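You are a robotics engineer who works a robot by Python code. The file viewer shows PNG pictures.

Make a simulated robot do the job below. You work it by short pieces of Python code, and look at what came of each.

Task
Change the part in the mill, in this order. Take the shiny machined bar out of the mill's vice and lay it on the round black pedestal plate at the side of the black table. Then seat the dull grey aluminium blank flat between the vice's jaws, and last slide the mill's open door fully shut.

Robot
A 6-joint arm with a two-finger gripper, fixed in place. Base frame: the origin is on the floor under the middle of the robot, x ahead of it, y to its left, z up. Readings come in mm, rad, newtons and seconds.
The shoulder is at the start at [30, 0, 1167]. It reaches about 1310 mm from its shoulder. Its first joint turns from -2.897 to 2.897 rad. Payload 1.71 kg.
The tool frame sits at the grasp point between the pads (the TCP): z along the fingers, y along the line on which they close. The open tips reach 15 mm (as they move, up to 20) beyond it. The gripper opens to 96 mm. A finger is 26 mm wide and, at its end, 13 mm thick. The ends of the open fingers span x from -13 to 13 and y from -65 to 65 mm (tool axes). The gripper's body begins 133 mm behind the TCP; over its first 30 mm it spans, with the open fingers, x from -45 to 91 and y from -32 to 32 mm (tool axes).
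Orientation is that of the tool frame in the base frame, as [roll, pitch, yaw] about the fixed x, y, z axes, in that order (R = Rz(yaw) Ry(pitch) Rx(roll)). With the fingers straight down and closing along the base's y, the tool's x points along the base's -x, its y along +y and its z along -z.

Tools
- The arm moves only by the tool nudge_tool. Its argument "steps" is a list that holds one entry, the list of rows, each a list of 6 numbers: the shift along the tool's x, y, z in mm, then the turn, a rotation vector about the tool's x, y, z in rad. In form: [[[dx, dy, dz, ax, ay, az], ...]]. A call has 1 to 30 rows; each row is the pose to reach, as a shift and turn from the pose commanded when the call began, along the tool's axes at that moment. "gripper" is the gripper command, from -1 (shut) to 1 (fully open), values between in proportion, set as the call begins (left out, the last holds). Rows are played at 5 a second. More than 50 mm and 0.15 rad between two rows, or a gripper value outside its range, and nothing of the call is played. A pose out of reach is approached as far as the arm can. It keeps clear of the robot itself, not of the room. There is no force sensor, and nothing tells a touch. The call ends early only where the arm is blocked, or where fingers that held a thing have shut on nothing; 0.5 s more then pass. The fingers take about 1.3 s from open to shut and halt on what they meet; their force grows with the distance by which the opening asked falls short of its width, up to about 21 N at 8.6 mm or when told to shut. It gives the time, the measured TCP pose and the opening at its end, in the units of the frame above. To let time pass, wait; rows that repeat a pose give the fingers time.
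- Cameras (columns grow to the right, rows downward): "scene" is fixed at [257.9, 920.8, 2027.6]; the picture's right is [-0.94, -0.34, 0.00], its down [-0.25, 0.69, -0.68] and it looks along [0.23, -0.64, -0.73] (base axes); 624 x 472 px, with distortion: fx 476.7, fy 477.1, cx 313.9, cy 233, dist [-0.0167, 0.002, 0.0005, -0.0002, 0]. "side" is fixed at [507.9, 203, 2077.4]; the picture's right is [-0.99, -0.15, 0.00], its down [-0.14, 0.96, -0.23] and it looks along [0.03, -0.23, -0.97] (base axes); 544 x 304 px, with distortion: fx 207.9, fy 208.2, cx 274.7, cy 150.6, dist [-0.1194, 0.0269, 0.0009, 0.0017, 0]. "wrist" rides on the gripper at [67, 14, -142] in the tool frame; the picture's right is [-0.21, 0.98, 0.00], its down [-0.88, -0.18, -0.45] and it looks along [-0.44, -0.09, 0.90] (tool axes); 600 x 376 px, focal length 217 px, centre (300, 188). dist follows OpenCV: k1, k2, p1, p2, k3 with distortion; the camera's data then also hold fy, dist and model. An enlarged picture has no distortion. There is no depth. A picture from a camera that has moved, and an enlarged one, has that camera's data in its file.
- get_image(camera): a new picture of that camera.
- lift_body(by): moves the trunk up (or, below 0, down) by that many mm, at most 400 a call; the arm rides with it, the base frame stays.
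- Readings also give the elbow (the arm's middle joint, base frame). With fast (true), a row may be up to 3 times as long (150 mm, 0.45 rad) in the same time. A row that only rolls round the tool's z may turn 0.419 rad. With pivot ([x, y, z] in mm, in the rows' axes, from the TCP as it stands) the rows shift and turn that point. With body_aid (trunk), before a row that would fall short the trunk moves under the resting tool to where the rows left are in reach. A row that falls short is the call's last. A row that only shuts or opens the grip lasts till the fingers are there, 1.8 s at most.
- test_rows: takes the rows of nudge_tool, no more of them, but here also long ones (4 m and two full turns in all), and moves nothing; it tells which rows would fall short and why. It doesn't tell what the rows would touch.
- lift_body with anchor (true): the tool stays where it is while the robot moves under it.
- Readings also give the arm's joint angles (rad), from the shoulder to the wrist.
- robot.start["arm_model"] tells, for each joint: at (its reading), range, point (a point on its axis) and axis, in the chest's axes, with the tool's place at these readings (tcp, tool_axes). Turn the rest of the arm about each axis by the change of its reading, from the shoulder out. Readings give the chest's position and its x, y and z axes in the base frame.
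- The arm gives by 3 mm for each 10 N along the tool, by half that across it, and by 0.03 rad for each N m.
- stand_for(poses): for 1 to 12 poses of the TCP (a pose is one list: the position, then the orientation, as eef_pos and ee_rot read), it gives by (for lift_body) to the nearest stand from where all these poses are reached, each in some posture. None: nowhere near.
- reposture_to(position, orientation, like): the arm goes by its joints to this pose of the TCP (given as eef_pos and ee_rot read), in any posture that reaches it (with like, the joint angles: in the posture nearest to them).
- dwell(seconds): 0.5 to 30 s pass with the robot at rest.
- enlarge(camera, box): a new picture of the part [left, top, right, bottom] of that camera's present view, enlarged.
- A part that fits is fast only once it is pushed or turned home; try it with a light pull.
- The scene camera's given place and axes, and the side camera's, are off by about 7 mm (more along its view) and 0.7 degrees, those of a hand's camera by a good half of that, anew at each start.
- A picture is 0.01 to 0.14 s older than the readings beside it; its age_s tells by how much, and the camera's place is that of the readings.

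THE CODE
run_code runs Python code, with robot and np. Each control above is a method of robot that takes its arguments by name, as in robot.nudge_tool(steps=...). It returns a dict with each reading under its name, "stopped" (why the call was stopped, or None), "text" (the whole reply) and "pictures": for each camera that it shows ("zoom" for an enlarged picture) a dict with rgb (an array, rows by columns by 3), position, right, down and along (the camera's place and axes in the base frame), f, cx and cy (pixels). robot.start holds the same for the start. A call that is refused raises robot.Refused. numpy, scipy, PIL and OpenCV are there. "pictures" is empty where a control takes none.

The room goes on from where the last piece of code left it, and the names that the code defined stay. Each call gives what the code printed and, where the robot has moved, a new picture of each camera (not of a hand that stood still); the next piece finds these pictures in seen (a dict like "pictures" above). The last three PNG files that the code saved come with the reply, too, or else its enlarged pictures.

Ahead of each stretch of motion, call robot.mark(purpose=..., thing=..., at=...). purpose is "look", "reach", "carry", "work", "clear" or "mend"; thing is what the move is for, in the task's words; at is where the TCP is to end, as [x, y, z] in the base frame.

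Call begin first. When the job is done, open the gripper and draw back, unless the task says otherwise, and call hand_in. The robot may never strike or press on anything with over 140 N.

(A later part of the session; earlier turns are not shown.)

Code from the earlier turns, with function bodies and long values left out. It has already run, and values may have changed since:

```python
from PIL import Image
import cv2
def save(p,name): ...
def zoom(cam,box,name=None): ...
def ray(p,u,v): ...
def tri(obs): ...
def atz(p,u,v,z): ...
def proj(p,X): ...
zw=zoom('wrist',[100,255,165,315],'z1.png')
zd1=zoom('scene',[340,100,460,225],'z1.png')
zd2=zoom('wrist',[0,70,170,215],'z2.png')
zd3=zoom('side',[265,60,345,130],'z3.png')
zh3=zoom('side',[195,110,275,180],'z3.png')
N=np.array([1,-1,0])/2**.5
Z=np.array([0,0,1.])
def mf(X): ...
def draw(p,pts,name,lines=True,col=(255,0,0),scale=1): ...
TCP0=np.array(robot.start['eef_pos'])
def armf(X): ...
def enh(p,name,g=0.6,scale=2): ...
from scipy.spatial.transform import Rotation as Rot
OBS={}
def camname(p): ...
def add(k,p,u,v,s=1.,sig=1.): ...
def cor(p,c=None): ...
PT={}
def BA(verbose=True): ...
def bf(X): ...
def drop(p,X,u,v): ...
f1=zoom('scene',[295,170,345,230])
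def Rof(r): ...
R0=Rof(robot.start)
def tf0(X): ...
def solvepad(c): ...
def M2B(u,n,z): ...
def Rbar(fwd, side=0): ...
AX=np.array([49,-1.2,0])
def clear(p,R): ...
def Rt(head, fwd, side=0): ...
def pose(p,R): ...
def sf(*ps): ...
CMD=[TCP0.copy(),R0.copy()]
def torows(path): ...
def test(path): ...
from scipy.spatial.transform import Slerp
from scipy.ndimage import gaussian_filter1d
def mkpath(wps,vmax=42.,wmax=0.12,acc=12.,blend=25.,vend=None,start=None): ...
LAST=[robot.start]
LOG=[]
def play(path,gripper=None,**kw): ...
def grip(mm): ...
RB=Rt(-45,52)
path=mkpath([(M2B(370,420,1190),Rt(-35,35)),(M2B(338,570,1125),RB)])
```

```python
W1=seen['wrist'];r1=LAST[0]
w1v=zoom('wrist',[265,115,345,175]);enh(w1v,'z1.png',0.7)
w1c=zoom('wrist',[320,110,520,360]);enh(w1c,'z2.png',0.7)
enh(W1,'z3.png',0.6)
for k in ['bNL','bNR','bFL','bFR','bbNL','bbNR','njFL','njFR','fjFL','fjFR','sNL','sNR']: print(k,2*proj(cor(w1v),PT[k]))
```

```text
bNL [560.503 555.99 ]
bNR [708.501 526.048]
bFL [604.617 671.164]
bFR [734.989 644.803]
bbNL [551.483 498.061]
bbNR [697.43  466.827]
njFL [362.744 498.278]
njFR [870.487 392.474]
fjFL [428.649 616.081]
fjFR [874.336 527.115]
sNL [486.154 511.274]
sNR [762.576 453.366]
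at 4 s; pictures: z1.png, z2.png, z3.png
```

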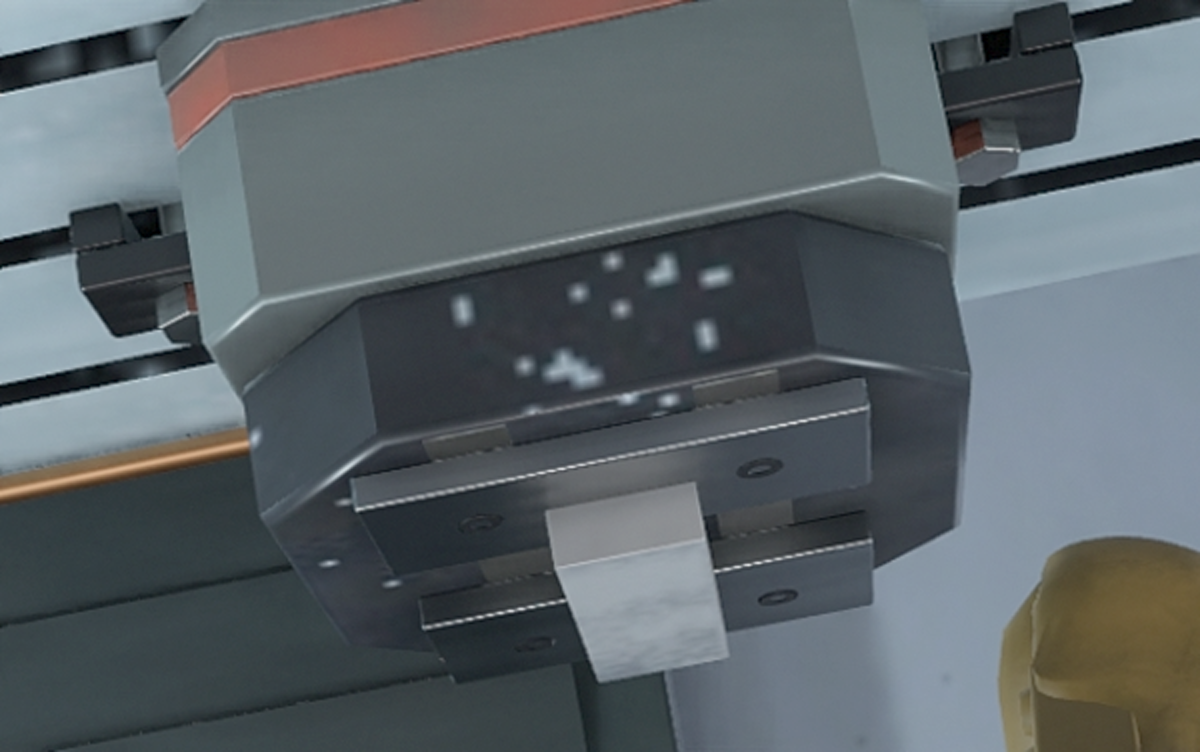

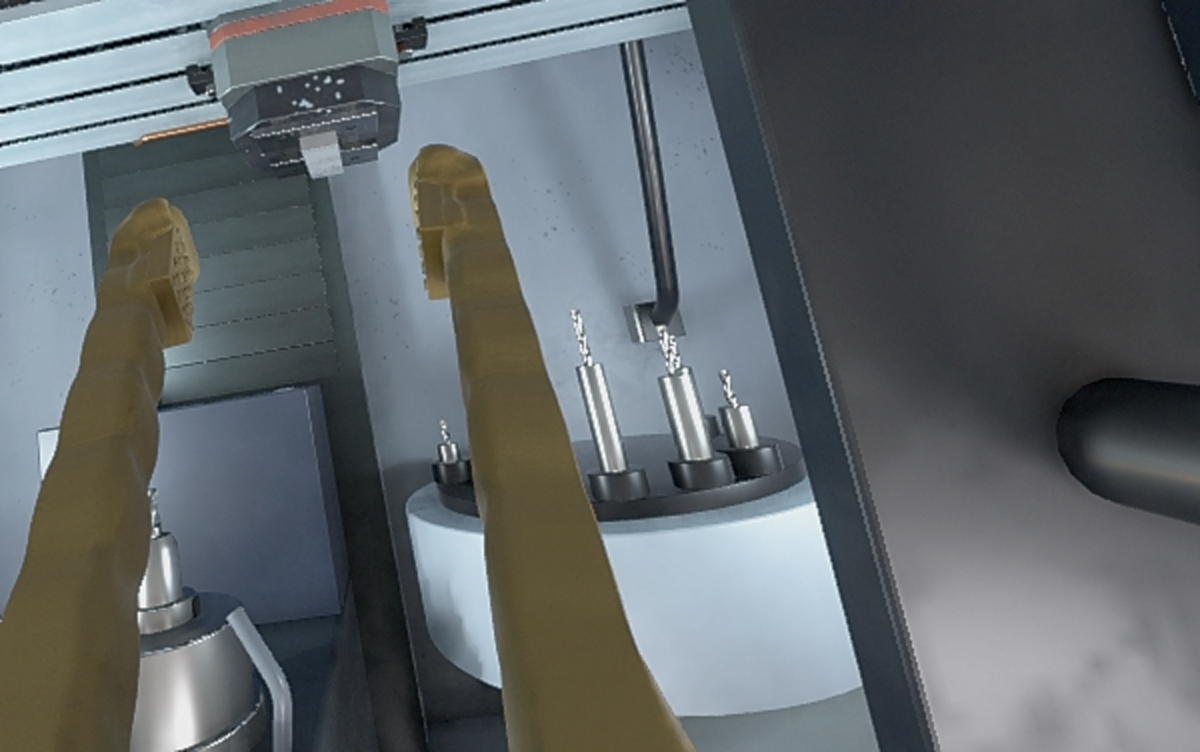

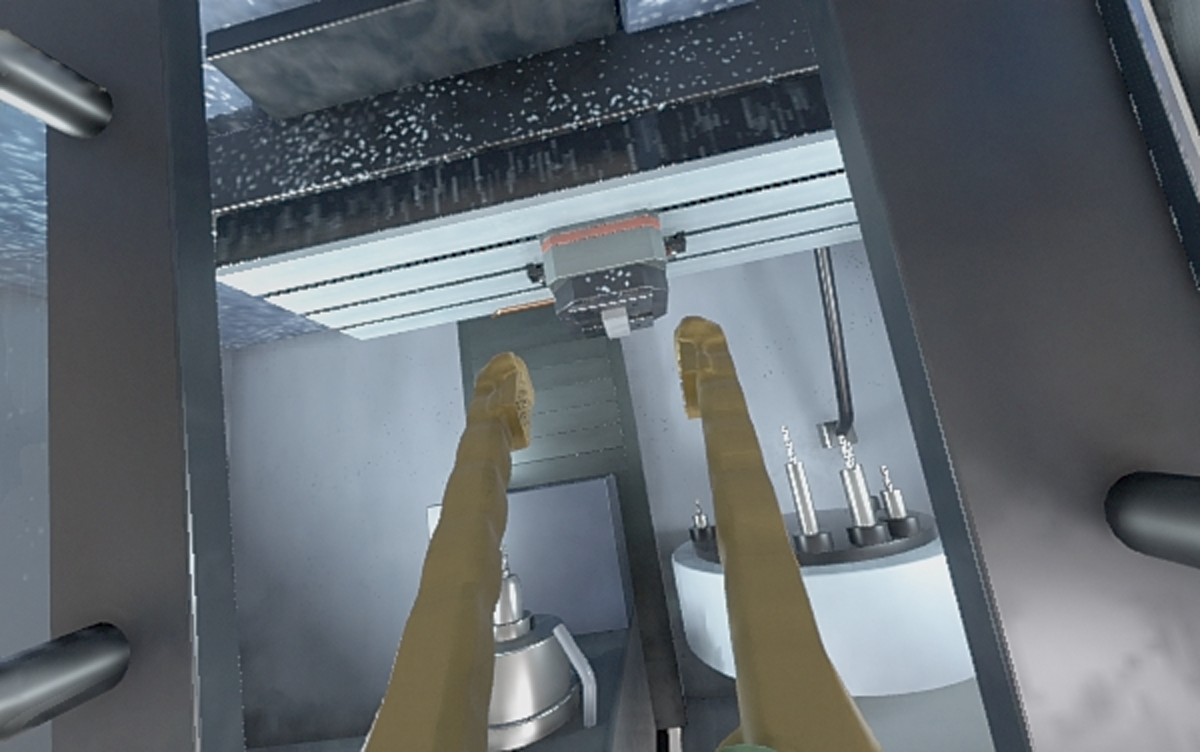

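```python
for k,a in dict(bNL=(555,567),bNR=(707,538),bFR=(730,657),bFL=(598,683),bbNL=(545,510),bbNR=(696,481),sNL=(480,523),sNR=(760,467),sFL=(534,645),sFR=(778,597),njFL=(355,509),njFR=(869,406),njBR=(872,484),fjFL=(422,628),fjFR=(873,538),fjBL=(455,683),fjBR=(873,602),njFLb=(351,479)).items(): add(k,w1v,*a,2)
add('njFRb',w1v,865,378,2);add('njFRb',zw,880,366,2);add('fjFLb',w1v,419,599,2);add('fjFLb',zw,399,392,2);add('fjFRb',w1v,868,511,2);add('fjFRb',zw,792,538,2)
BA()
def plane(p,a,b):
    o,d1=ray(cor(p),*a);o,d2=ray(cor(p),*b);n=np.cross(d1,d2);n/=np.linalg.norm(n);return n,n@o
def lineat(pl,z):
    A=np.array([n for n,c in pl]+[Z*100]);b=np.array([c for n,c in pl]+[z*100]);return np.linalg.lstsq(A,b,rcond=None)[0]
e1=zoom('side',[265,0,325,125]);enh(e1,'z1.png',0.5)
e2=zoom('scene',[225,0,400,250]);enh(e2,'z2.png',0.5)
e3=zoom('side',[140,0,270,90]);enh(e3,'z3.png',0.6)
```

```text
bNL [ 878.1 -422.9  980.9] [321.9 920.  980.9] [2.  4.1 2.6] [0.4, 0.6, 0.8, 0.4]
bNR [ 899.  -401.3  981.3] [351.9 919.4 981.3] [2.  4.  2.6] [0.2, 1.1, 0.4, 0.8]
bFL [ 934.3 -479.2  981.6] [321.8 999.5 981.6] [2.2 4.4 2.7] [0.4, 0.7, 0.3, 0.5]
bbNL [ 877.9 -422.4  969. ] [322.  919.4 969. ] [2.  4.2 2.7] [0.3, 0.5, 0.2, 0.3]
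bbNR [ 898.9 -401.1  969.2] [351.9 919.3 969.2] [2.  4.  2.7] [0.7, 0.8, 0.4, 0.4]
sNL [ 868.9 -432.2  968.8] [308.8 920.  968.8] [2.  4.2 2.7] [0.3, 0.4, 0.6, 0.2]
sFL [ 927.5 -491.   968.6] [ 308.6 1003.   968.6] [2.2 4.5 2.8] [0.7, 0.5, 0.6, 0.4]
njFL [ 840.4 -434.2  968.2] [287.3 901.3 968.2] [1.9 4.3 2.7] [0.8, 0.4, 0.4, 0.4]
njBL [ 867.7 -460.8  969.5] [287.7 939.4 969.5] [2.1 4.4 2.9] [1.6, 1.1, 1.0]
njFLb [ 839.8 -433.2  962.4] [287.5 900.2 962.4] [2.1 4.6 2.8] [0.3, 0.3, 0.1]
fjFL [ 894.9 -489.1  968. ] [286.9 978.6 968. ] [2.1 4.5 2.8] [0.4, 0.1, 0.4, 0.2]
fjBL [ 926.4 -520.4  967.7] [ 287.1 1023.   967.7] [2.4 4.9 2.9] [0.2, 0.3, 0.3]
bFR [ 955.7 -458.2  981.4] [351.8 999.8 981.4] [2.3 4.3 2.8] [0.5, 0.3, 0.3]
sNR [ 908.3 -392.3  968.8] [364.8 919.7 968.8] [2.1 4.  2.7] [0.3, 0.4, 0.2]
sFR [ 967.  -451.4  968.6] [ 364.5 1003.   968.6] [2.4 4.3 2.8] [0.5, 0.4, 0.3]
njFR [ 910.4 -363.6  968.3] [386.6 900.9 968.3] [2.1 3.8 2.7] [0.2, 0.7, 0.2]
njBR [ 938.3 -391.4  969.1] [386.7 940.3 969.1] [2.3 4.  2.8] [1.0, 0.7, 0.8]
fjFR [ 965.5 -418.8  967.7] [386.6 978.8 967.7] [2.4 4.1 2.8] [0.2, 0.6, 0.4]
fjBR [ 995.1 -448.9  968.5] [ 386.2 1021.1  968.5] [2.5 4.3 2.9] [0.4, 0.3, 0.2]
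+x-y [793.1 481.8 762.6] [901.5 220.1 762.6] [2.9 2.9 4.7] [0.2, 0.4, 1.4]
-x-y [718.7 512.3 762.5] [870.4 145.9 762.5] [2.8 2.9 4.7] [0.3, 0.7, 1.5]
-x+y [729.7 539.6 762.4] [897.6 134.5 762.4] [2.9 2.9 4.7] [0.4, 0.8, 1.3]
+x+y [804.5 509.2 762.4] [928.9 208.8 762.4] [3.  3.  4.7] [0.3, 0.6, 1.7]
ped0 [618.7 185.8 749.2] [568.9 306.2 749.2] [2.2 2.9 4.7] [0.0, 0.0]
ped1 [555.7 191.8 749.6] [528.5 257.3 749.6] [2.1 2.8 4.7] [0.4, 0.7]
ped2 [515.4 241.1 751.5] [535.  194.  751.5] [2.1 2.7 4.6] [0.0, 0.0]
ped3 [521.5 303.5 749.8] [583.4 154.2 749.8] [2.2 2.6 4.6] [0.1, 0.4, 0.5]
ped4 [570.5 343.8 749.9] [646.5 160.3 749.9] [2.3 2.6 4.6] [0.1, 0.5, 0.7]
ped5 [633.2 337.8 749.6] [686.6 208.9 749.6] [2.4 2.7 4.6] [0.1, 0.3, 0.4]
ped6 [673.2 289.2 749.9] [680.5 271.5 749.9] [2.4 2.8 4.6] [0.3, 0.6, 0.3]
ped7 [667.4 226.7 750.1] [632.2 311.6 750.1] [2.3 2.8 4.6] [0.4, 1.0, 0.8]
pedc [594.1 265.7 751.1] [608.  232.2 751.1] [2.2 2.7 4.7] [0.2, 0.4]
stTL [ 873.2   63.4 1065.3] [ 662.3  572.6 1065.3] [2.6 3.1 3.7] [0.7, 1.1, 0.6]
stTR [ 836.8   27.3 1065.2] [ 611.   572.4 1065.2] [2.5 3.2 3.7] [0.4, 0.3, 0.6]
stBR [828.8  35.7 900.2] [611.3 560.9 900.2] [2.7 3.5 4.8] [0.9, 1.2, 0.1]
stBL [864.   73.8 902.3] [663.1 558.8 902.3] [2.9 3.4 4.8] [1.0, 1.6, 0.7]
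openLL [788.8   7.2 809. ] [562.8 552.7 809. ] [2.7 3.7 5.5] [0.2, 0.4, 0.2]
doorBR [725.3 -65.6 805.9] [466.5 559.3 805.9] [2.6 4.4 6. ] [0.2, 0.3]
seamT [ 503.1 -279.1  809.5] [158.4 553.1 809.5] [1.7 5.3 5.9] [0.3, 0.2, 0.4]
seamB [ 514.2 -291.3  540. ] [157.6 569.6 540. ] [2.3 6.1 8.3] [0.5, 0.6, 1.1]
slotA1 [760.1 475.6 758.4] [873.8 201.2 758.4] [2.8 2.9 4.6] [0.6, 0.5, 0.5]
slotA2 [738.3 484.5 757.9] [864.7 179.5 757.9] [2.8 2.9 4.6] [0.8, 0.6, 0.6]
slotB1 [785.7 537.5 757.6] [935.7 175.5 757.6] [3.  3.  4.7] [0.3, 0.2, 1.3]
slotB2 [763.9 546.5 757.5] [926.5 153.7 757.5] [2.9 3.  4.7] [0.3, 0.3, 1.0]
slotC1 [788.6 545.3 758.2] [943.2 172.1 758.2] [3.  3.  4.8] [0.5, 0.3, 0.5]
slotC2 [766.9 554.1 757.9] [934.1 150.5 757.9] [2.9 3.  4.8] [0.5, 0.4, 0.2]
pkN1 [714.1 513.4 758.6] [868.  141.9 758.6] [2.8 2.9 4.7] [0.2, 0.2, 0.6]
pkN2 [726.4 542.6 757.7] [897.4 129.9 757.7] [2.8 2.9 4.7] [0.9, 0.4, 0.8]
pkF1 [797.4 479.3 757.9] [902.8 225.  757.9] [2.9 2.9 4.7] [0.9, 0.6, 1.2]
pkF2 [809.5 508.6 757.5] [932.  212.8 757.5] [3.  3.  4.7] [0.0, 0.3, 0.8]
njFRb [ 909.3 -362.3  963.4] [386.8 899.2 963.4] [2.6 3.9 2.8] [0.1, 0.1]
fjFLb [ 895.2 -488.8  961.2] [287.4 978.6 961.2] [2.6 5.2 3.1] [0.4, 0.4]
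fjFRb [ 965.3 -418.6  961.5] [386.6 978.5 961.5] [2.9 4.4 3. ] [0.4, 0.5]
{'scene': [1.5348, -2.0985, 7.1247, -0.0004, 0.0026, 0.0048], 'side': [0.4179, -1.7481, 2.0456, -0.0011, -0.0025, 0.001], 'wrist': [2.6404, -2.6902, -0.9803, 0.0023, -0.0023, -0.0]} 20.603231971477705
at 4 s; pictures: z1.png, z2.png, z3.png
```

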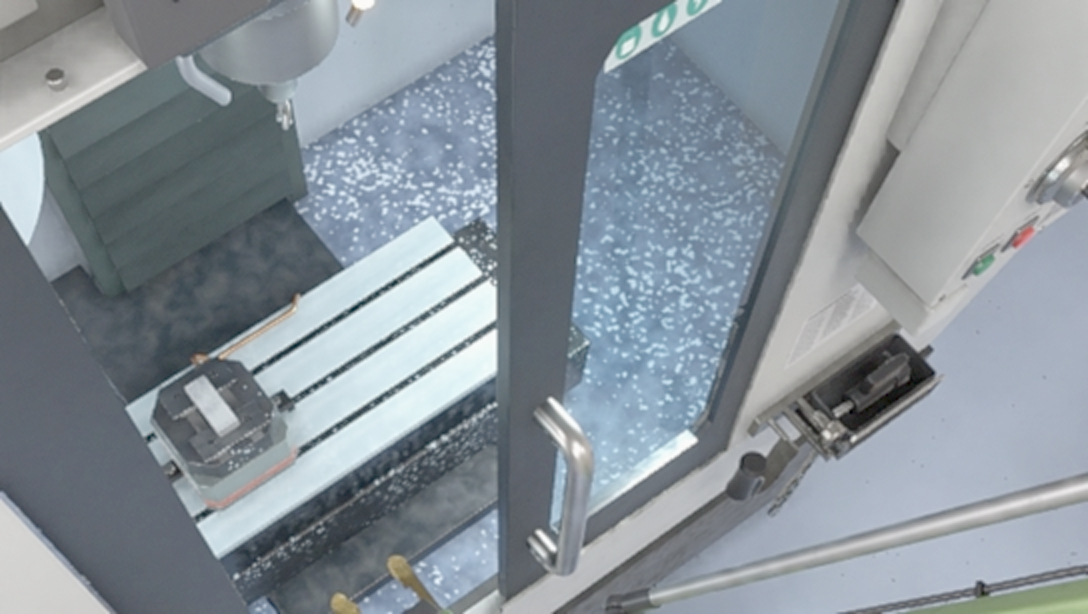

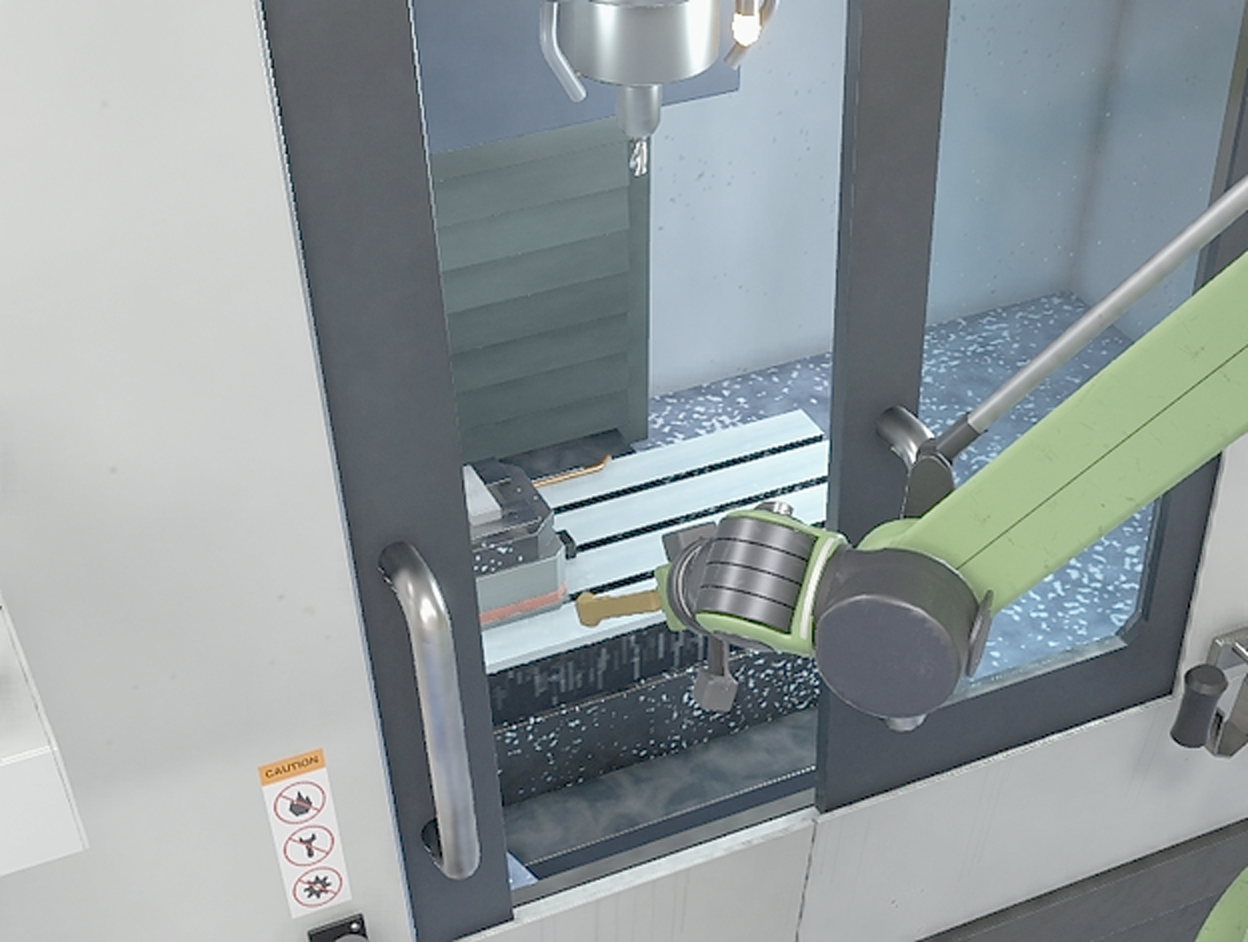

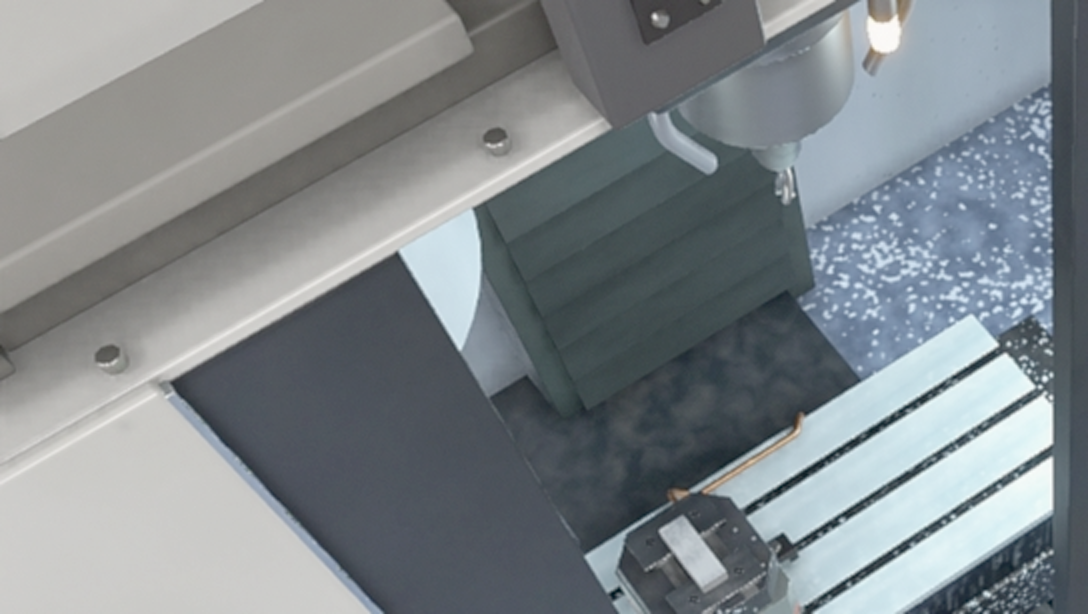

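```python
def h2(*a): return [(x/2,y/2) for x,y in a]
edges={'shut back':[plane(W1,*h2((199,0),(245,745))),plane(e1,*h2((496,0),(499,580))),plane(e2,*h2((847,0),(816,800)))],
'shut front':[plane(W1,*h2((163,0),(200,745))),plane(e1,*h2((515,0),(505,590))),plane(e2,*h2((861,0),(826,805)))],
'open front':[plane(W1,*h2((833,0),(1028,745))),plane(e3,*h2((398,252),(584,553))),plane(e2,*h2((409,0),(513,915)))]}
for k,pl in edges.items():
    for z in (900,1100,1300,1450):
        X=lineat(pl,z);print(k,mf(X),[round(n@X-c,1) for n,c in pl])
for k,o in {'openTopMount':[(W1,1140/2,512/2),(e2,398/2,563/2),(zh3,212,100)],'shutTopMount':[(W1,108/2,650/2),(e2,895/2,423/2),(e1,546/2,409/2)],'shutBotMount':[(W1,92/2,114/2),(zd1,235,316),(zd2,208,195),(zd3,224,220)],
'tip':[(w1c,152/2,489/2),(e2,640/2,174/2),(e3,786/2,203/2)],'nozzle':[(w1c,235/2,612/2),(e2,579/2,95/2),(e3,712/2,166/2)]}.items():
    X,e=tri([(cor(p),u,v) for p,u,v in o]);print(k,mf(X),np.round(e,1))
def atn(p,u,v,n):
    o,d=ray(cor(p),u,v);return o+d*(n-o@N)/(d@N)
for nm,uv in {'t1':(574,310),'t2':(660,325),'t3':(724,370),'t0':(443,420),'drumL':(405,510),'drumfront':(620,535)}.items():
    print(nm,[np.round(mf(atn(w1c,uv[0]/2,uv[1]/2,n))) for n in (850,950,1050,1150)])
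print([np.round(mf(atn(e3,481/2,250/2,n))) for n in (850,950,1050,1150)])
```

```text
shut back [134.238 599.812 900.   ] [np.float64(0.2), np.float64(0.5), np.float64(-0.3)]
shut back [ 134.947  616.979 1100.   ] [np.float64(0.3), np.float64(0.7), np.float64(-0.4)]
shut back [ 135.656  634.146 1300.   ] [np.float64(0.3), np.float64(0.8), np.float64(-0.5)]
shut back [ 136.188  647.021 1450.   ] [np.float64(0.4), np.float64(0.9), np.float64(-0.5)]
shut front [137.908 577.002 900.   ] [np.float64(-0.6), np.float64(-1.5), np.float64(0.9)]
shut front [ 138.258  594.265 1100.   ] [np.float64(-0.3), np.float64(-0.9), np.float64(0.5)]
shut front [ 138.607  611.528 1300.   ] [np.float64(-0.1), np.float64(-0.2), np.float64(0.2)]
shut front [ 138.87   624.475 1450.   ] [np.float64(0.1), np.float64(0.2), np.float64(-0.1)]
open front [464.499 567.314 900.   ] [np.float64(1.0), np.float64(3.2), np.float64(-2.5)]
open front [ 464.43   587.178 1100.   ] [np.float64(0.7), np.float64(2.3), np.float64(-1.8)]
open front [ 464.361  607.042 1300.   ] [np.float64(0.5), np.float64(1.5), np.float64(-1.1)]
open front [ 464.309  621.94  1450.   ] [np.float64(0.3), np.float64(0.8), np.float64(-0.6)]
openTopMount [ 523.881  595.734 1201.921] [3.8 1.5 2.5]
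shutTopMount [  93.812  598.38  1201.933] [3.5 2.5 1.6]
shutBotMount [ 99.238 567.873 937.18 ] [5.5 3.3 2.4 3.3]
tip [ 126.686 1018.338 1236.106] [2.3 3.1 0.9]
nozzle [ 198.748  986.053 1336.304] [1.5 1.7 1.7]
t1 [array([ 481.,  850., 1145.]), array([ 509.,  950., 1142.]), array([ 538., 1050., 1139.]), array([ 566., 1150., 1135.])]
t2 [array([ 529.,  850., 1163.]), array([ 569.,  950., 1164.]), array([ 608., 1050., 1165.]), array([ 647., 1150., 1165.])]
t3 [array([ 558.,  850., 1195.]), array([ 604.,  950., 1204.]), array([ 650., 1050., 1212.]), array([ 696., 1150., 1220.])]
t0 [array([ 386.,  850., 1199.]), array([ 393.,  950., 1208.]), array([ 400., 1050., 1217.]), array([ 407., 1150., 1227.])]
drumL [array([ 353.,  850., 1249.]), array([ 352.,  950., 1269.]), array([ 351., 1050., 1290.]), array([ 350., 1150., 1310.])]
drumfront [array([ 475.,  850., 1279.]), array([ 502.,  950., 1307.]), array([ 529., 1050., 1334.]), array([ 556., 1150., 1361.])]
[array([ 405.,  850., 1495.]), array([ 390.,  950., 1403.]), array([ 375., 1050., 1312.]), array([ 360., 1150., 1220.])]
at 4 s; pictures: none, as the robot has not moved
```

```python
EDGE=M2B(137,636,0)
RB=Rt(-45,45)
G=M2B(336.8,953.6,989.6)
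print(clear(G,RB))
# check of the first axis from the last reading
w=np.array(r1['eef_pos'])-252*Rof(r1)[:,2];print('heading',np.arctan2(w[1]-AX[1],w[0]-AX[0]),r1['joint angles'][0])
path=mkpath([(M2B(337,840,1085),RB),(G-70*RB[:,2],RB)])
print(len(path),test(path+[(G,RB)])['text'])
robot.mark(purpose='reach',thing='shiny machined bar',at=[float(x) for x in G])
r2=play(path)
w2v=zoom('wrist',[225,120,385,240]);enh(w2v,'z1.png',0.7)
w2c=zoom('wrist',[330,236,560,376]);enh(w2c,'z2.png',0.7)
s2=zoom('side',[200,50,320,150]);enh(s2,'z3.png',0.7)
for k in ['bNL','bNR','bFL','bFR','bbNL','bbNR','njFL','njFR','fjFL','fjFR','sNL','sNR']: print(k,2*proj(cor(w2v),PT[k]))
```

```text
(np.float64(51.1), 800, array([ 337.,  775., 1168.]))
heading -0.04482717195363656 0.047
12 every row is in reach
clock: 6.9
eef_pos: [874.4, -402.6, 1040.7]
ee_rot: [-3.138, 0.784, 2.358]
finger_gap: 57.9
joint angles: [0.377, 0.696, 0.0, 2.335, -0.38, 0.855, 0.559]
elbow: [327.9, -116.8, 1551.2]
joints allow a turn about the tool's z of: [2.443, -3.491]
trunk travel left (down, up): [-334.0, 56.0]
chest position: [19.1, -1.3, 1167.5]
chest axes: [[0.9999, 0.0001, -0.0156], [-0.0001, 1.0, 0.0], [0.0156, 0.0, 0.9999]]
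stopped None err [-3.051 -1.457  1.603] [ 0.002  0.001 -0.001] mf [ 333.613  902.975 1040.7  ]
bNL [435.911  92.671]
bNR [640.782  49.289]
bFL [532.323 310.549]
bFR [680.951 281.205]
bbNL [427.11   21.081]
bbNR [627.559 -22.055]
njFL [147.438  -8.26 ]
njFR [ 874.281 -172.74 ]
fjFL [324.58  237.962]
fjFR [847.01  131.213]
sNL [341.294  41.241]
sNR [715.33  -41.494]
at 7 s; pictures: scene, wrist, side, z1.png, z2.png, z3.png
```

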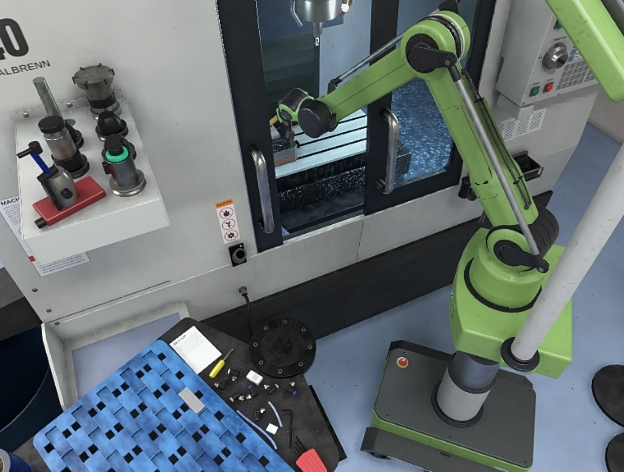

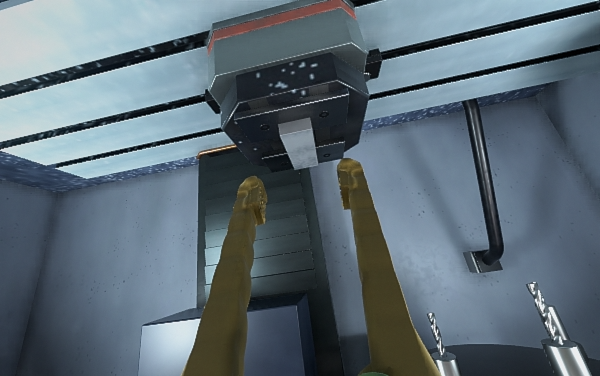

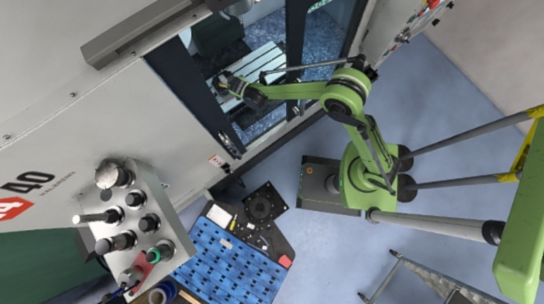

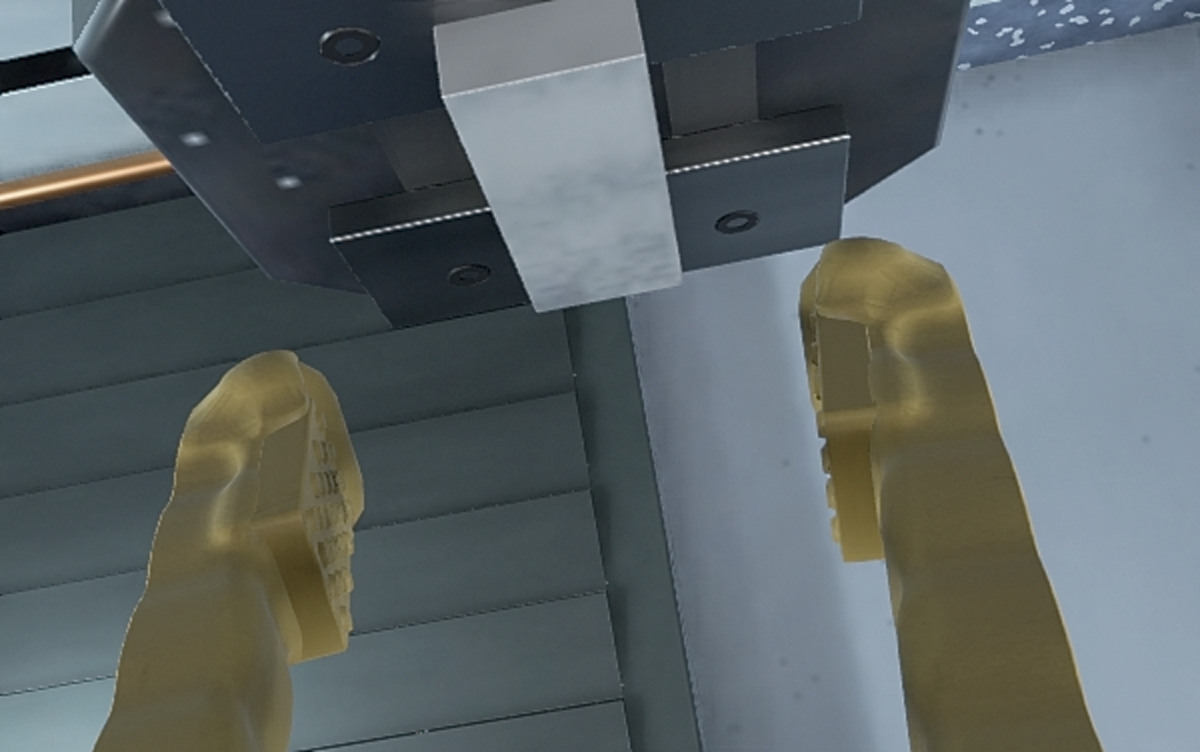

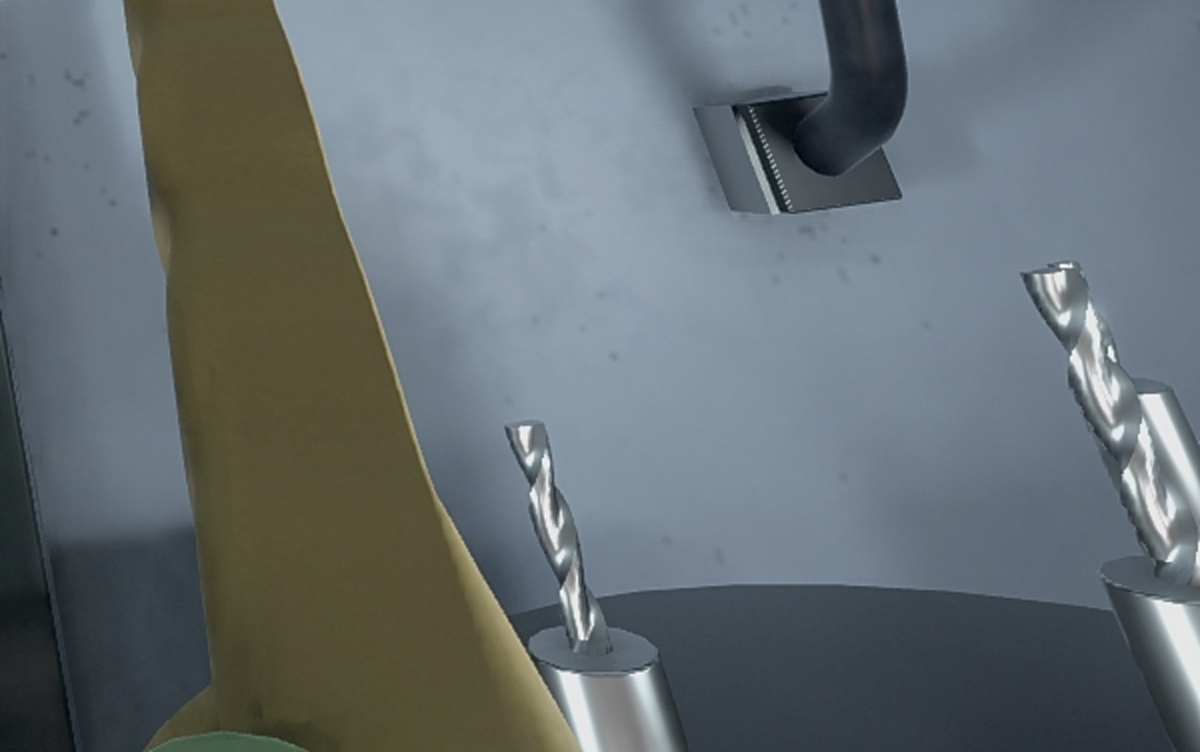

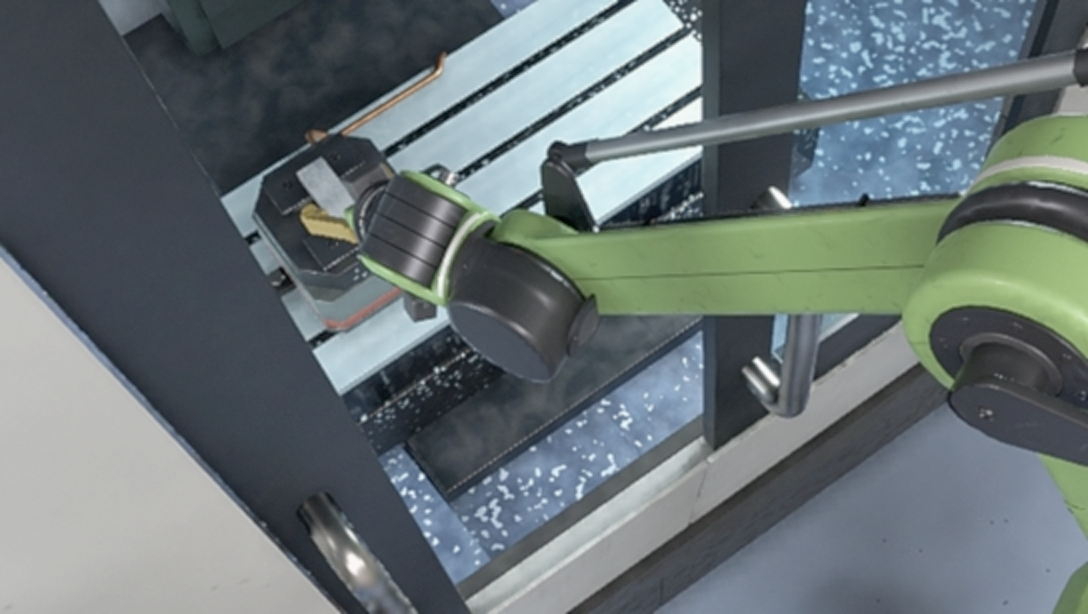

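```python
for k,a in dict(bNL=(442,97),bNR=(645,54),bFR=(682,284),bFL=(536,312),bbNL=(434,27),sNL=(349,46),sFL=(468,274),sFR=(737,222),njBR=(862,19),njBL=(262,143),fjFL=(331,241),fjFR=(850,137),fjBL=(394,329),fjBR=(841,238),fjFLb=(329,207),fjFRb=(843,103)).items(): add(k,w2v,*a,2,1.5)
BA(False)
for k in ['bNL','bNR','bFL','bFR','bbNL','sNL','sFL','sFR','njBL','njBR','fjFL','fjFR','fjFLb','fjFRb','pedc','+x+y']: print(k,mf(PT[k]),[round(float(np.linalg.norm(proj(cor(p),PT[k])-[u,v])),1) for p,u,v,_ in OBS[k]])
for nm,a,b in [('t1tip',(574,310),(1050,270)),('t1holder',(591,366),(1165,575)),('brk',(624,307),(694,108))]:
    X,e=tri([(cor(w1c),a[0]/2,a[1]/2),(cor(w2c),b[0]/2,b[1]/2)]);print(nm,mf(X),e)
for n in (950,1000,1050,1100,1200): 
    X=atn(w2c,523/2,425/2,n);print(mf(X),2*proj(cor(w1c),X))
rr=robot.get_image(camera='wrist');print(rr['text'],rr['pictures']['wrist']['position'],w2v['position'])
```

```text
{'scene': [2.3157, -2.3335, 4.6549, -0.0009, 0.0019, 0.0039], 'side': [0.8281, -2.361, -0.1087, -0.0017, -0.0028, -0.0002], 'wrist': [2.0798, -3.5679, -1.8462, 0.0016, -0.0004, -0.0008]} 23.049910349169732
bNL [322.289 921.36  979.917] [0.5, 0.6, 0.7, 0.3, 0.2]
bNR [352.4   920.766 980.282] [0.1, 1.1, 0.4, 0.8, 0.3]
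bFL [ 322.387 1000.88   980.703] [0.4, 0.7, 0.1, 0.6, 0.2]
bFR [ 352.375 1001.235  980.464] [0.6, 0.2, 0.2, 0.8]
bbNL [322.45  920.886 967.959] [0.4, 0.5, 0.2, 0.4, 0.3]
sNL [309.17  921.476 967.758] [0.3, 0.4, 0.7, 0.2, 0.3]
sFL [ 309.129 1004.436  967.718] [0.7, 0.6, 0.6, 0.6, 0.2]
sFR [ 365.249 1004.363  967.763] [0.6, 0.4, 0.3, 0.3]
njBL [288.145 940.965 968.347] [1.8, 1.0, 1.1, 0.4]
njBR [387.319 941.789 967.992] [1.0, 0.5, 0.7, 0.4]
fjFL [287.379 980.055 967.038] [0.3, 0.3, 0.4, 0.4, 0.5]
fjFR [387.292 980.244 966.802] [0.2, 0.7, 0.7, 0.9]
fjFLb [287.889 979.406 960.453] [0.7, 0.6, 0.5]
fjFRb [387.331 979.287 960.765] [0.4, 0.7, 0.8]
pedc [608.319 231.4   750.463] [0.3, 0.5]
+x+y [929.814 207.462 762.206] [0.4, 0.6, 1.7]
t1tip [ 524.581  999.43  1139.646] [0.3815106105353536, 0.3815106105353245]
t1holder [ 529.532 1010.47  1188.994] [0.6477828150620828, 0.6477828150621869]
brk [ 759.257 1547.436 1131.244] [0.26051661600256765, 0.260516616002958]
[ 414.232  950.    1140.999] [451.216 329.723]
[ 430.342 1000.    1153.288] [467.003 343.664]
[ 446.451 1050.    1165.577] [480.485 355.569]
[ 462.561 1100.    1177.866] [492.133 365.855]
[ 494.78  1200.    1202.443] [511.245 382.731]
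taken [ 779.4 -287.8 1094.8] [ 779.4 -287.8 1094.8]
at 7 s; pictures: none, as the robot has not moved
```

```python
def err(): return np.array(LAST[0]['eef_pos'])-CMD[0]
G=M2B(337.4,955,988.8)
path=mkpath([(G-err(),RB)],vmax=25,acc=8,vend=5)
r3=play(path)
w3v=zoom('wrist',[210,130,400,270]);enh(w3v,'z1.png',0.7)
s3=zoom('side',[205,62,250,100]);enh(s3,'z2.png',0.7)
c3=zoom('scene',[262,110,302,160]);enh(c3,'z3.png',0.7)
for k in ['bNL','bNR','bFL','bFR','bbNL','bbNR','njFL','njFR','fjFL','fjFR','sNL','sNR']: print(k,2*proj(cor(w3v),PT[k]))
```

```text
clock: 8.5
eef_pos: [913.8, -435.6, 988.8]
ee_rot: [-3.138, 0.784, 2.358]
finger_gap: 57.9
joint angles: [0.396, 0.84, 0.0, 2.339, -0.365, 0.846, 0.536]
elbow: [372.8, -139.4, 1501.7]
joints allow a turn about the tool's z of: [2.443, -3.491]
trunk travel left (down, up): [-334.0, 56.0]
chest position: [19.4, -1.4, 1167.5]
chest axes: [[0.9999, 0.0001, -0.016], [-0.0001, 1.0, 0.0001], [0.016, -0.0001, 0.9999]]
stopped None err [-3.115 -0.347  1.603] [ 0.002  0.001 -0.001] mf [338.138 954.17  988.8  ]
bNL [365.71  179.821]
bNR [625.081 128.479]
bFL [508.103 368.267]
bFR [674.354 337.407]
bbNL [357.332  86.217]
bbNR [608.743  34.236]
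njFL [-16.989  61.39 ]
njFR [ 936.626 -148.412]
fjFL [270.155 295.32 ]
fjFR [866.595 180.272]
sNL [251.292 109.522]
sNR [720.142  10.132]
at 9 s; pictures: scene, wrist, side, z1.png, z2.png, z3.png
```

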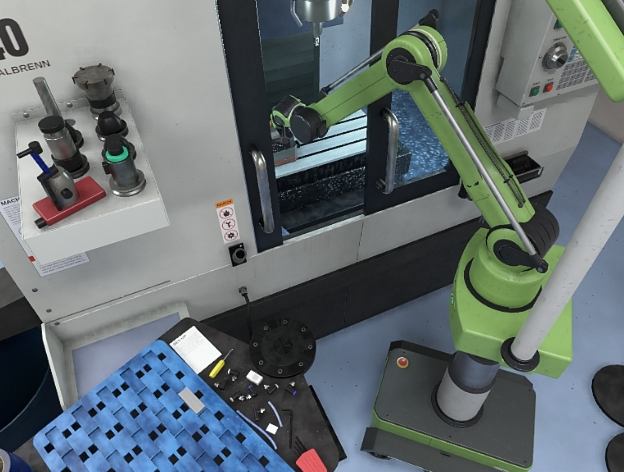

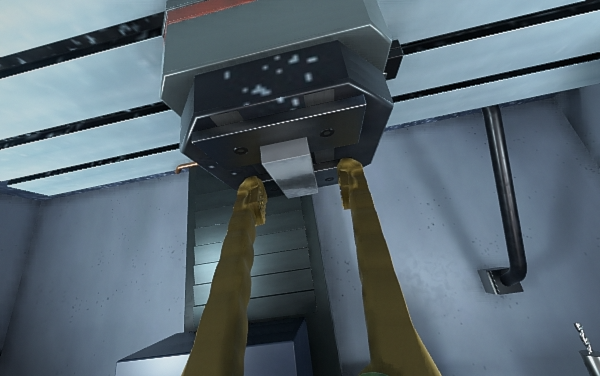

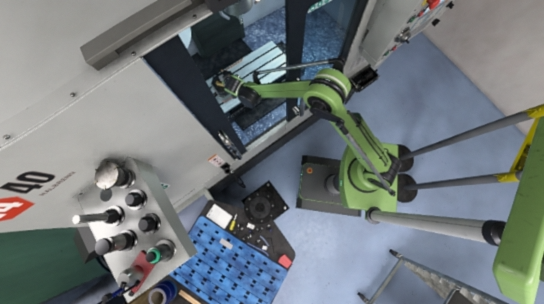

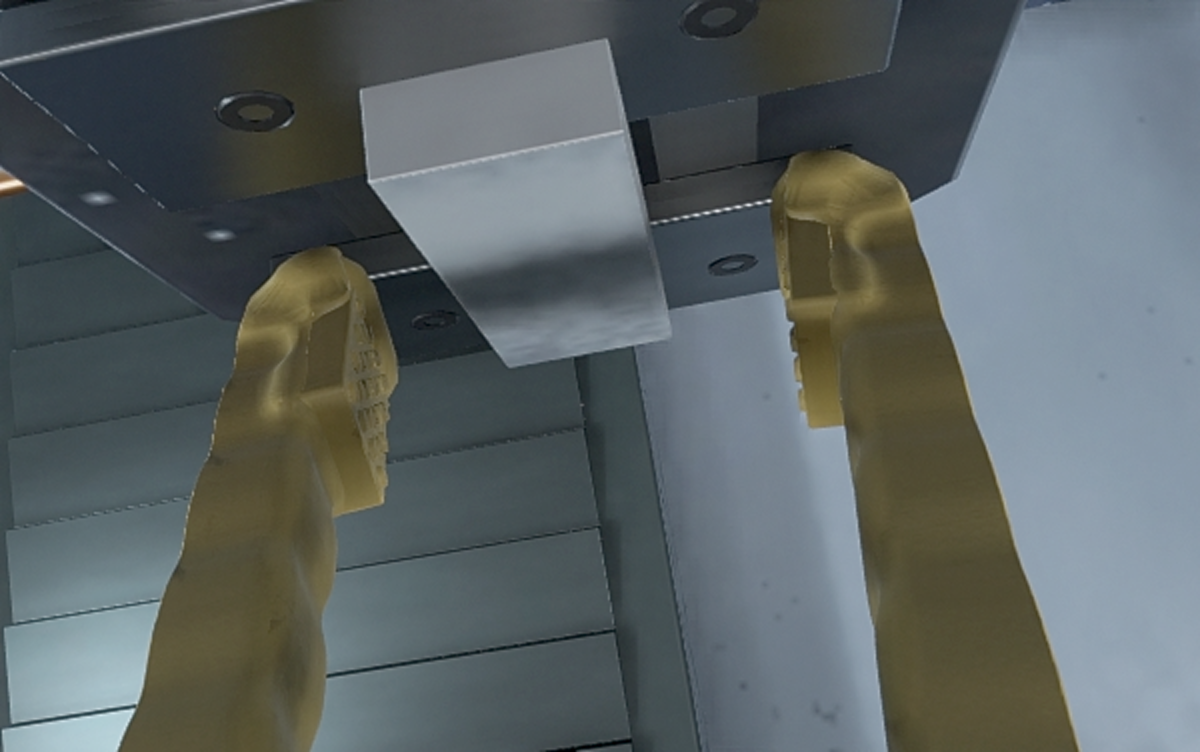

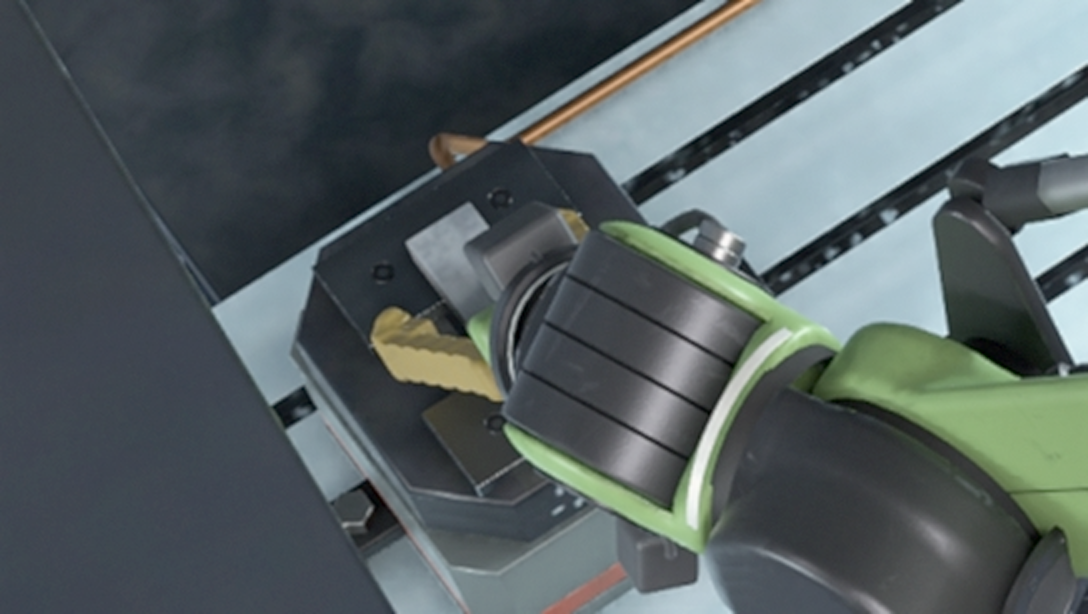

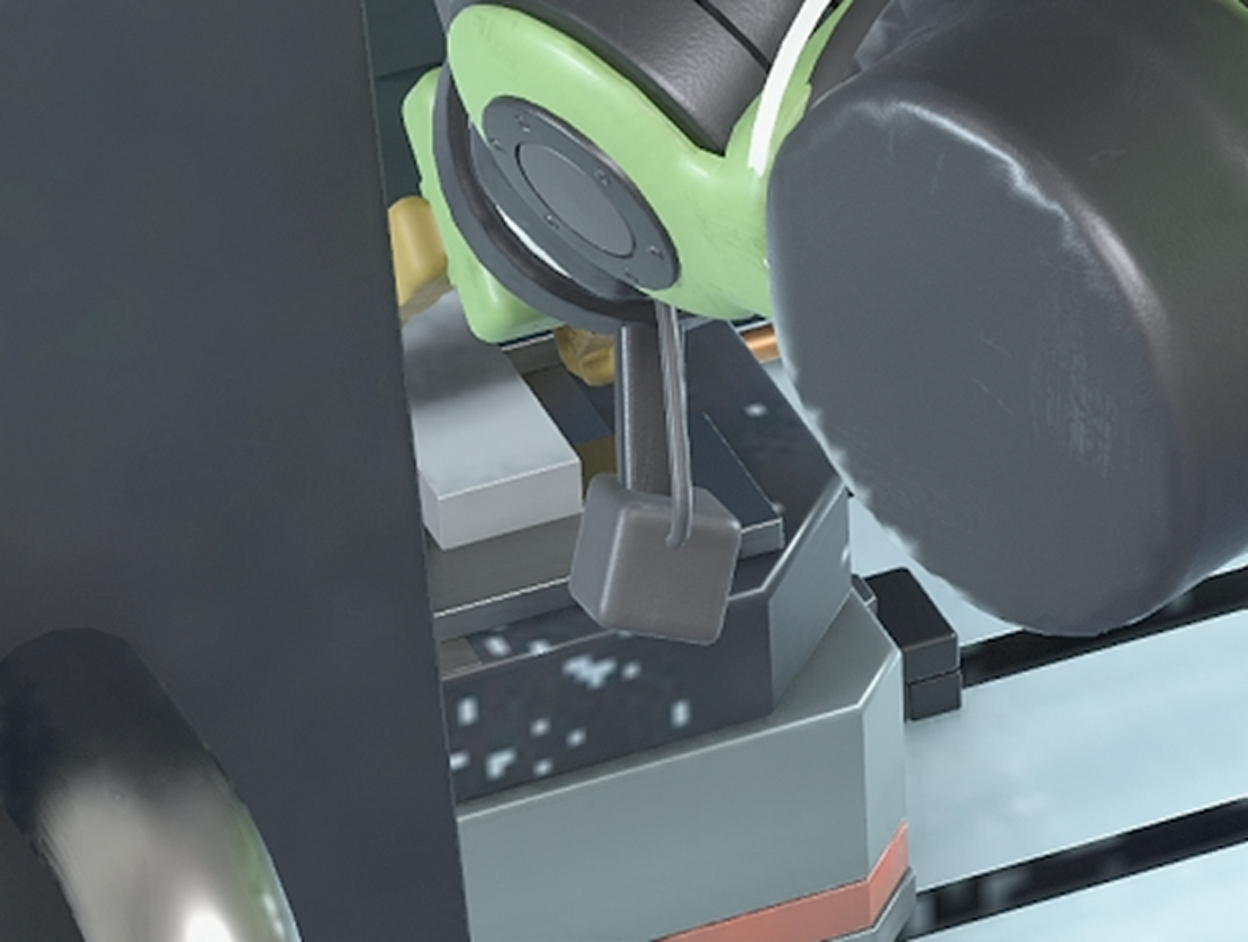

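```python
for k,a in dict(bNL=(368,181),bNR=(624,131),bFR=(671,338),bFL=(509,367),bbNL=(360,89),bbNR=(608,38),sNL=(255,111),sNR=(719,18),sFL=(435,320),sFR=(732,265),njBR=(887,69),njBL=(171,210),fjFLb=(271,256),fjFRb=(852,143)).items(): add(k,w3v,*a,2,1.5)
BA(False)
def capsule(r,y,zc,rad=6.5,hl=6.5):
    T=np.array(r['eef_pos']);R=Rof(r);out=[]
    rng=np.random.default_rng(0);v=rng.normal(size=(1500,3));v/=np.linalg.norm(v,axis=1)[:,None]
    pts=v*rad;pts[:,0]+=np.sign(v[:,0])*hl;pts+=[0,y,zc]
    return T+pts@R.T
def overlay(p,clouds,name,g=0.7,polys=()):
    im=cv2.resize((255*(p['rgb']/255.)**g).astype(np.uint8),None,fx=2,fy=2,interpolation=cv2.INTER_CUBIC)
    for c in clouds:
        q=(2*proj(cor(p),c)).astype(np.float32);cv2.polylines(im,[np.round(cv2.convexHull(q)).astype(np.int32)],True,(255,0,0),1)
    for c in polys:
        q=np.round(2*proj(cor(p),np.array(c))).astype(np.int32);cv2.polylines(im,[q],True,(0,255,0),1)
    Image.fromarray(im).save(name)
cl=[capsule(r3,s*35.5,12) for s in (1,-1)]
overlay(w3v,cl,'z1.png');overlay(s3,cl,'z2.png')
overlay(f1,[capsule(robot.start,s*57,8.5) for s in (1,-1)],'z3.png')
for k in ['bNL','bNR','bFL','bFR','bbNL']: print(k,mf(PT[k]))
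```

```text
{'scene': [2.2065, -2.2487, 3.474, -0.0006, 0.0018, 0.0041], 'side': [0.6367, -2.4772, -1.3788, -0.0014, -0.0029, -0.0001], 'wrist': [2.226, -3.0659, -2.1442, 0.0016, -0.0008, -0.0008]} 30.932033049272594
bNL [322.135 922.545 979.927]
bNR [352.304 921.821 980.395]
bFL [ 322.207 1002.307  980.664]
bFR [ 352.165 1002.557  980.508]
bbNL [322.305 922.074 967.965]
at 9 s; pictures: z1.png, z2.png, z3.png
```

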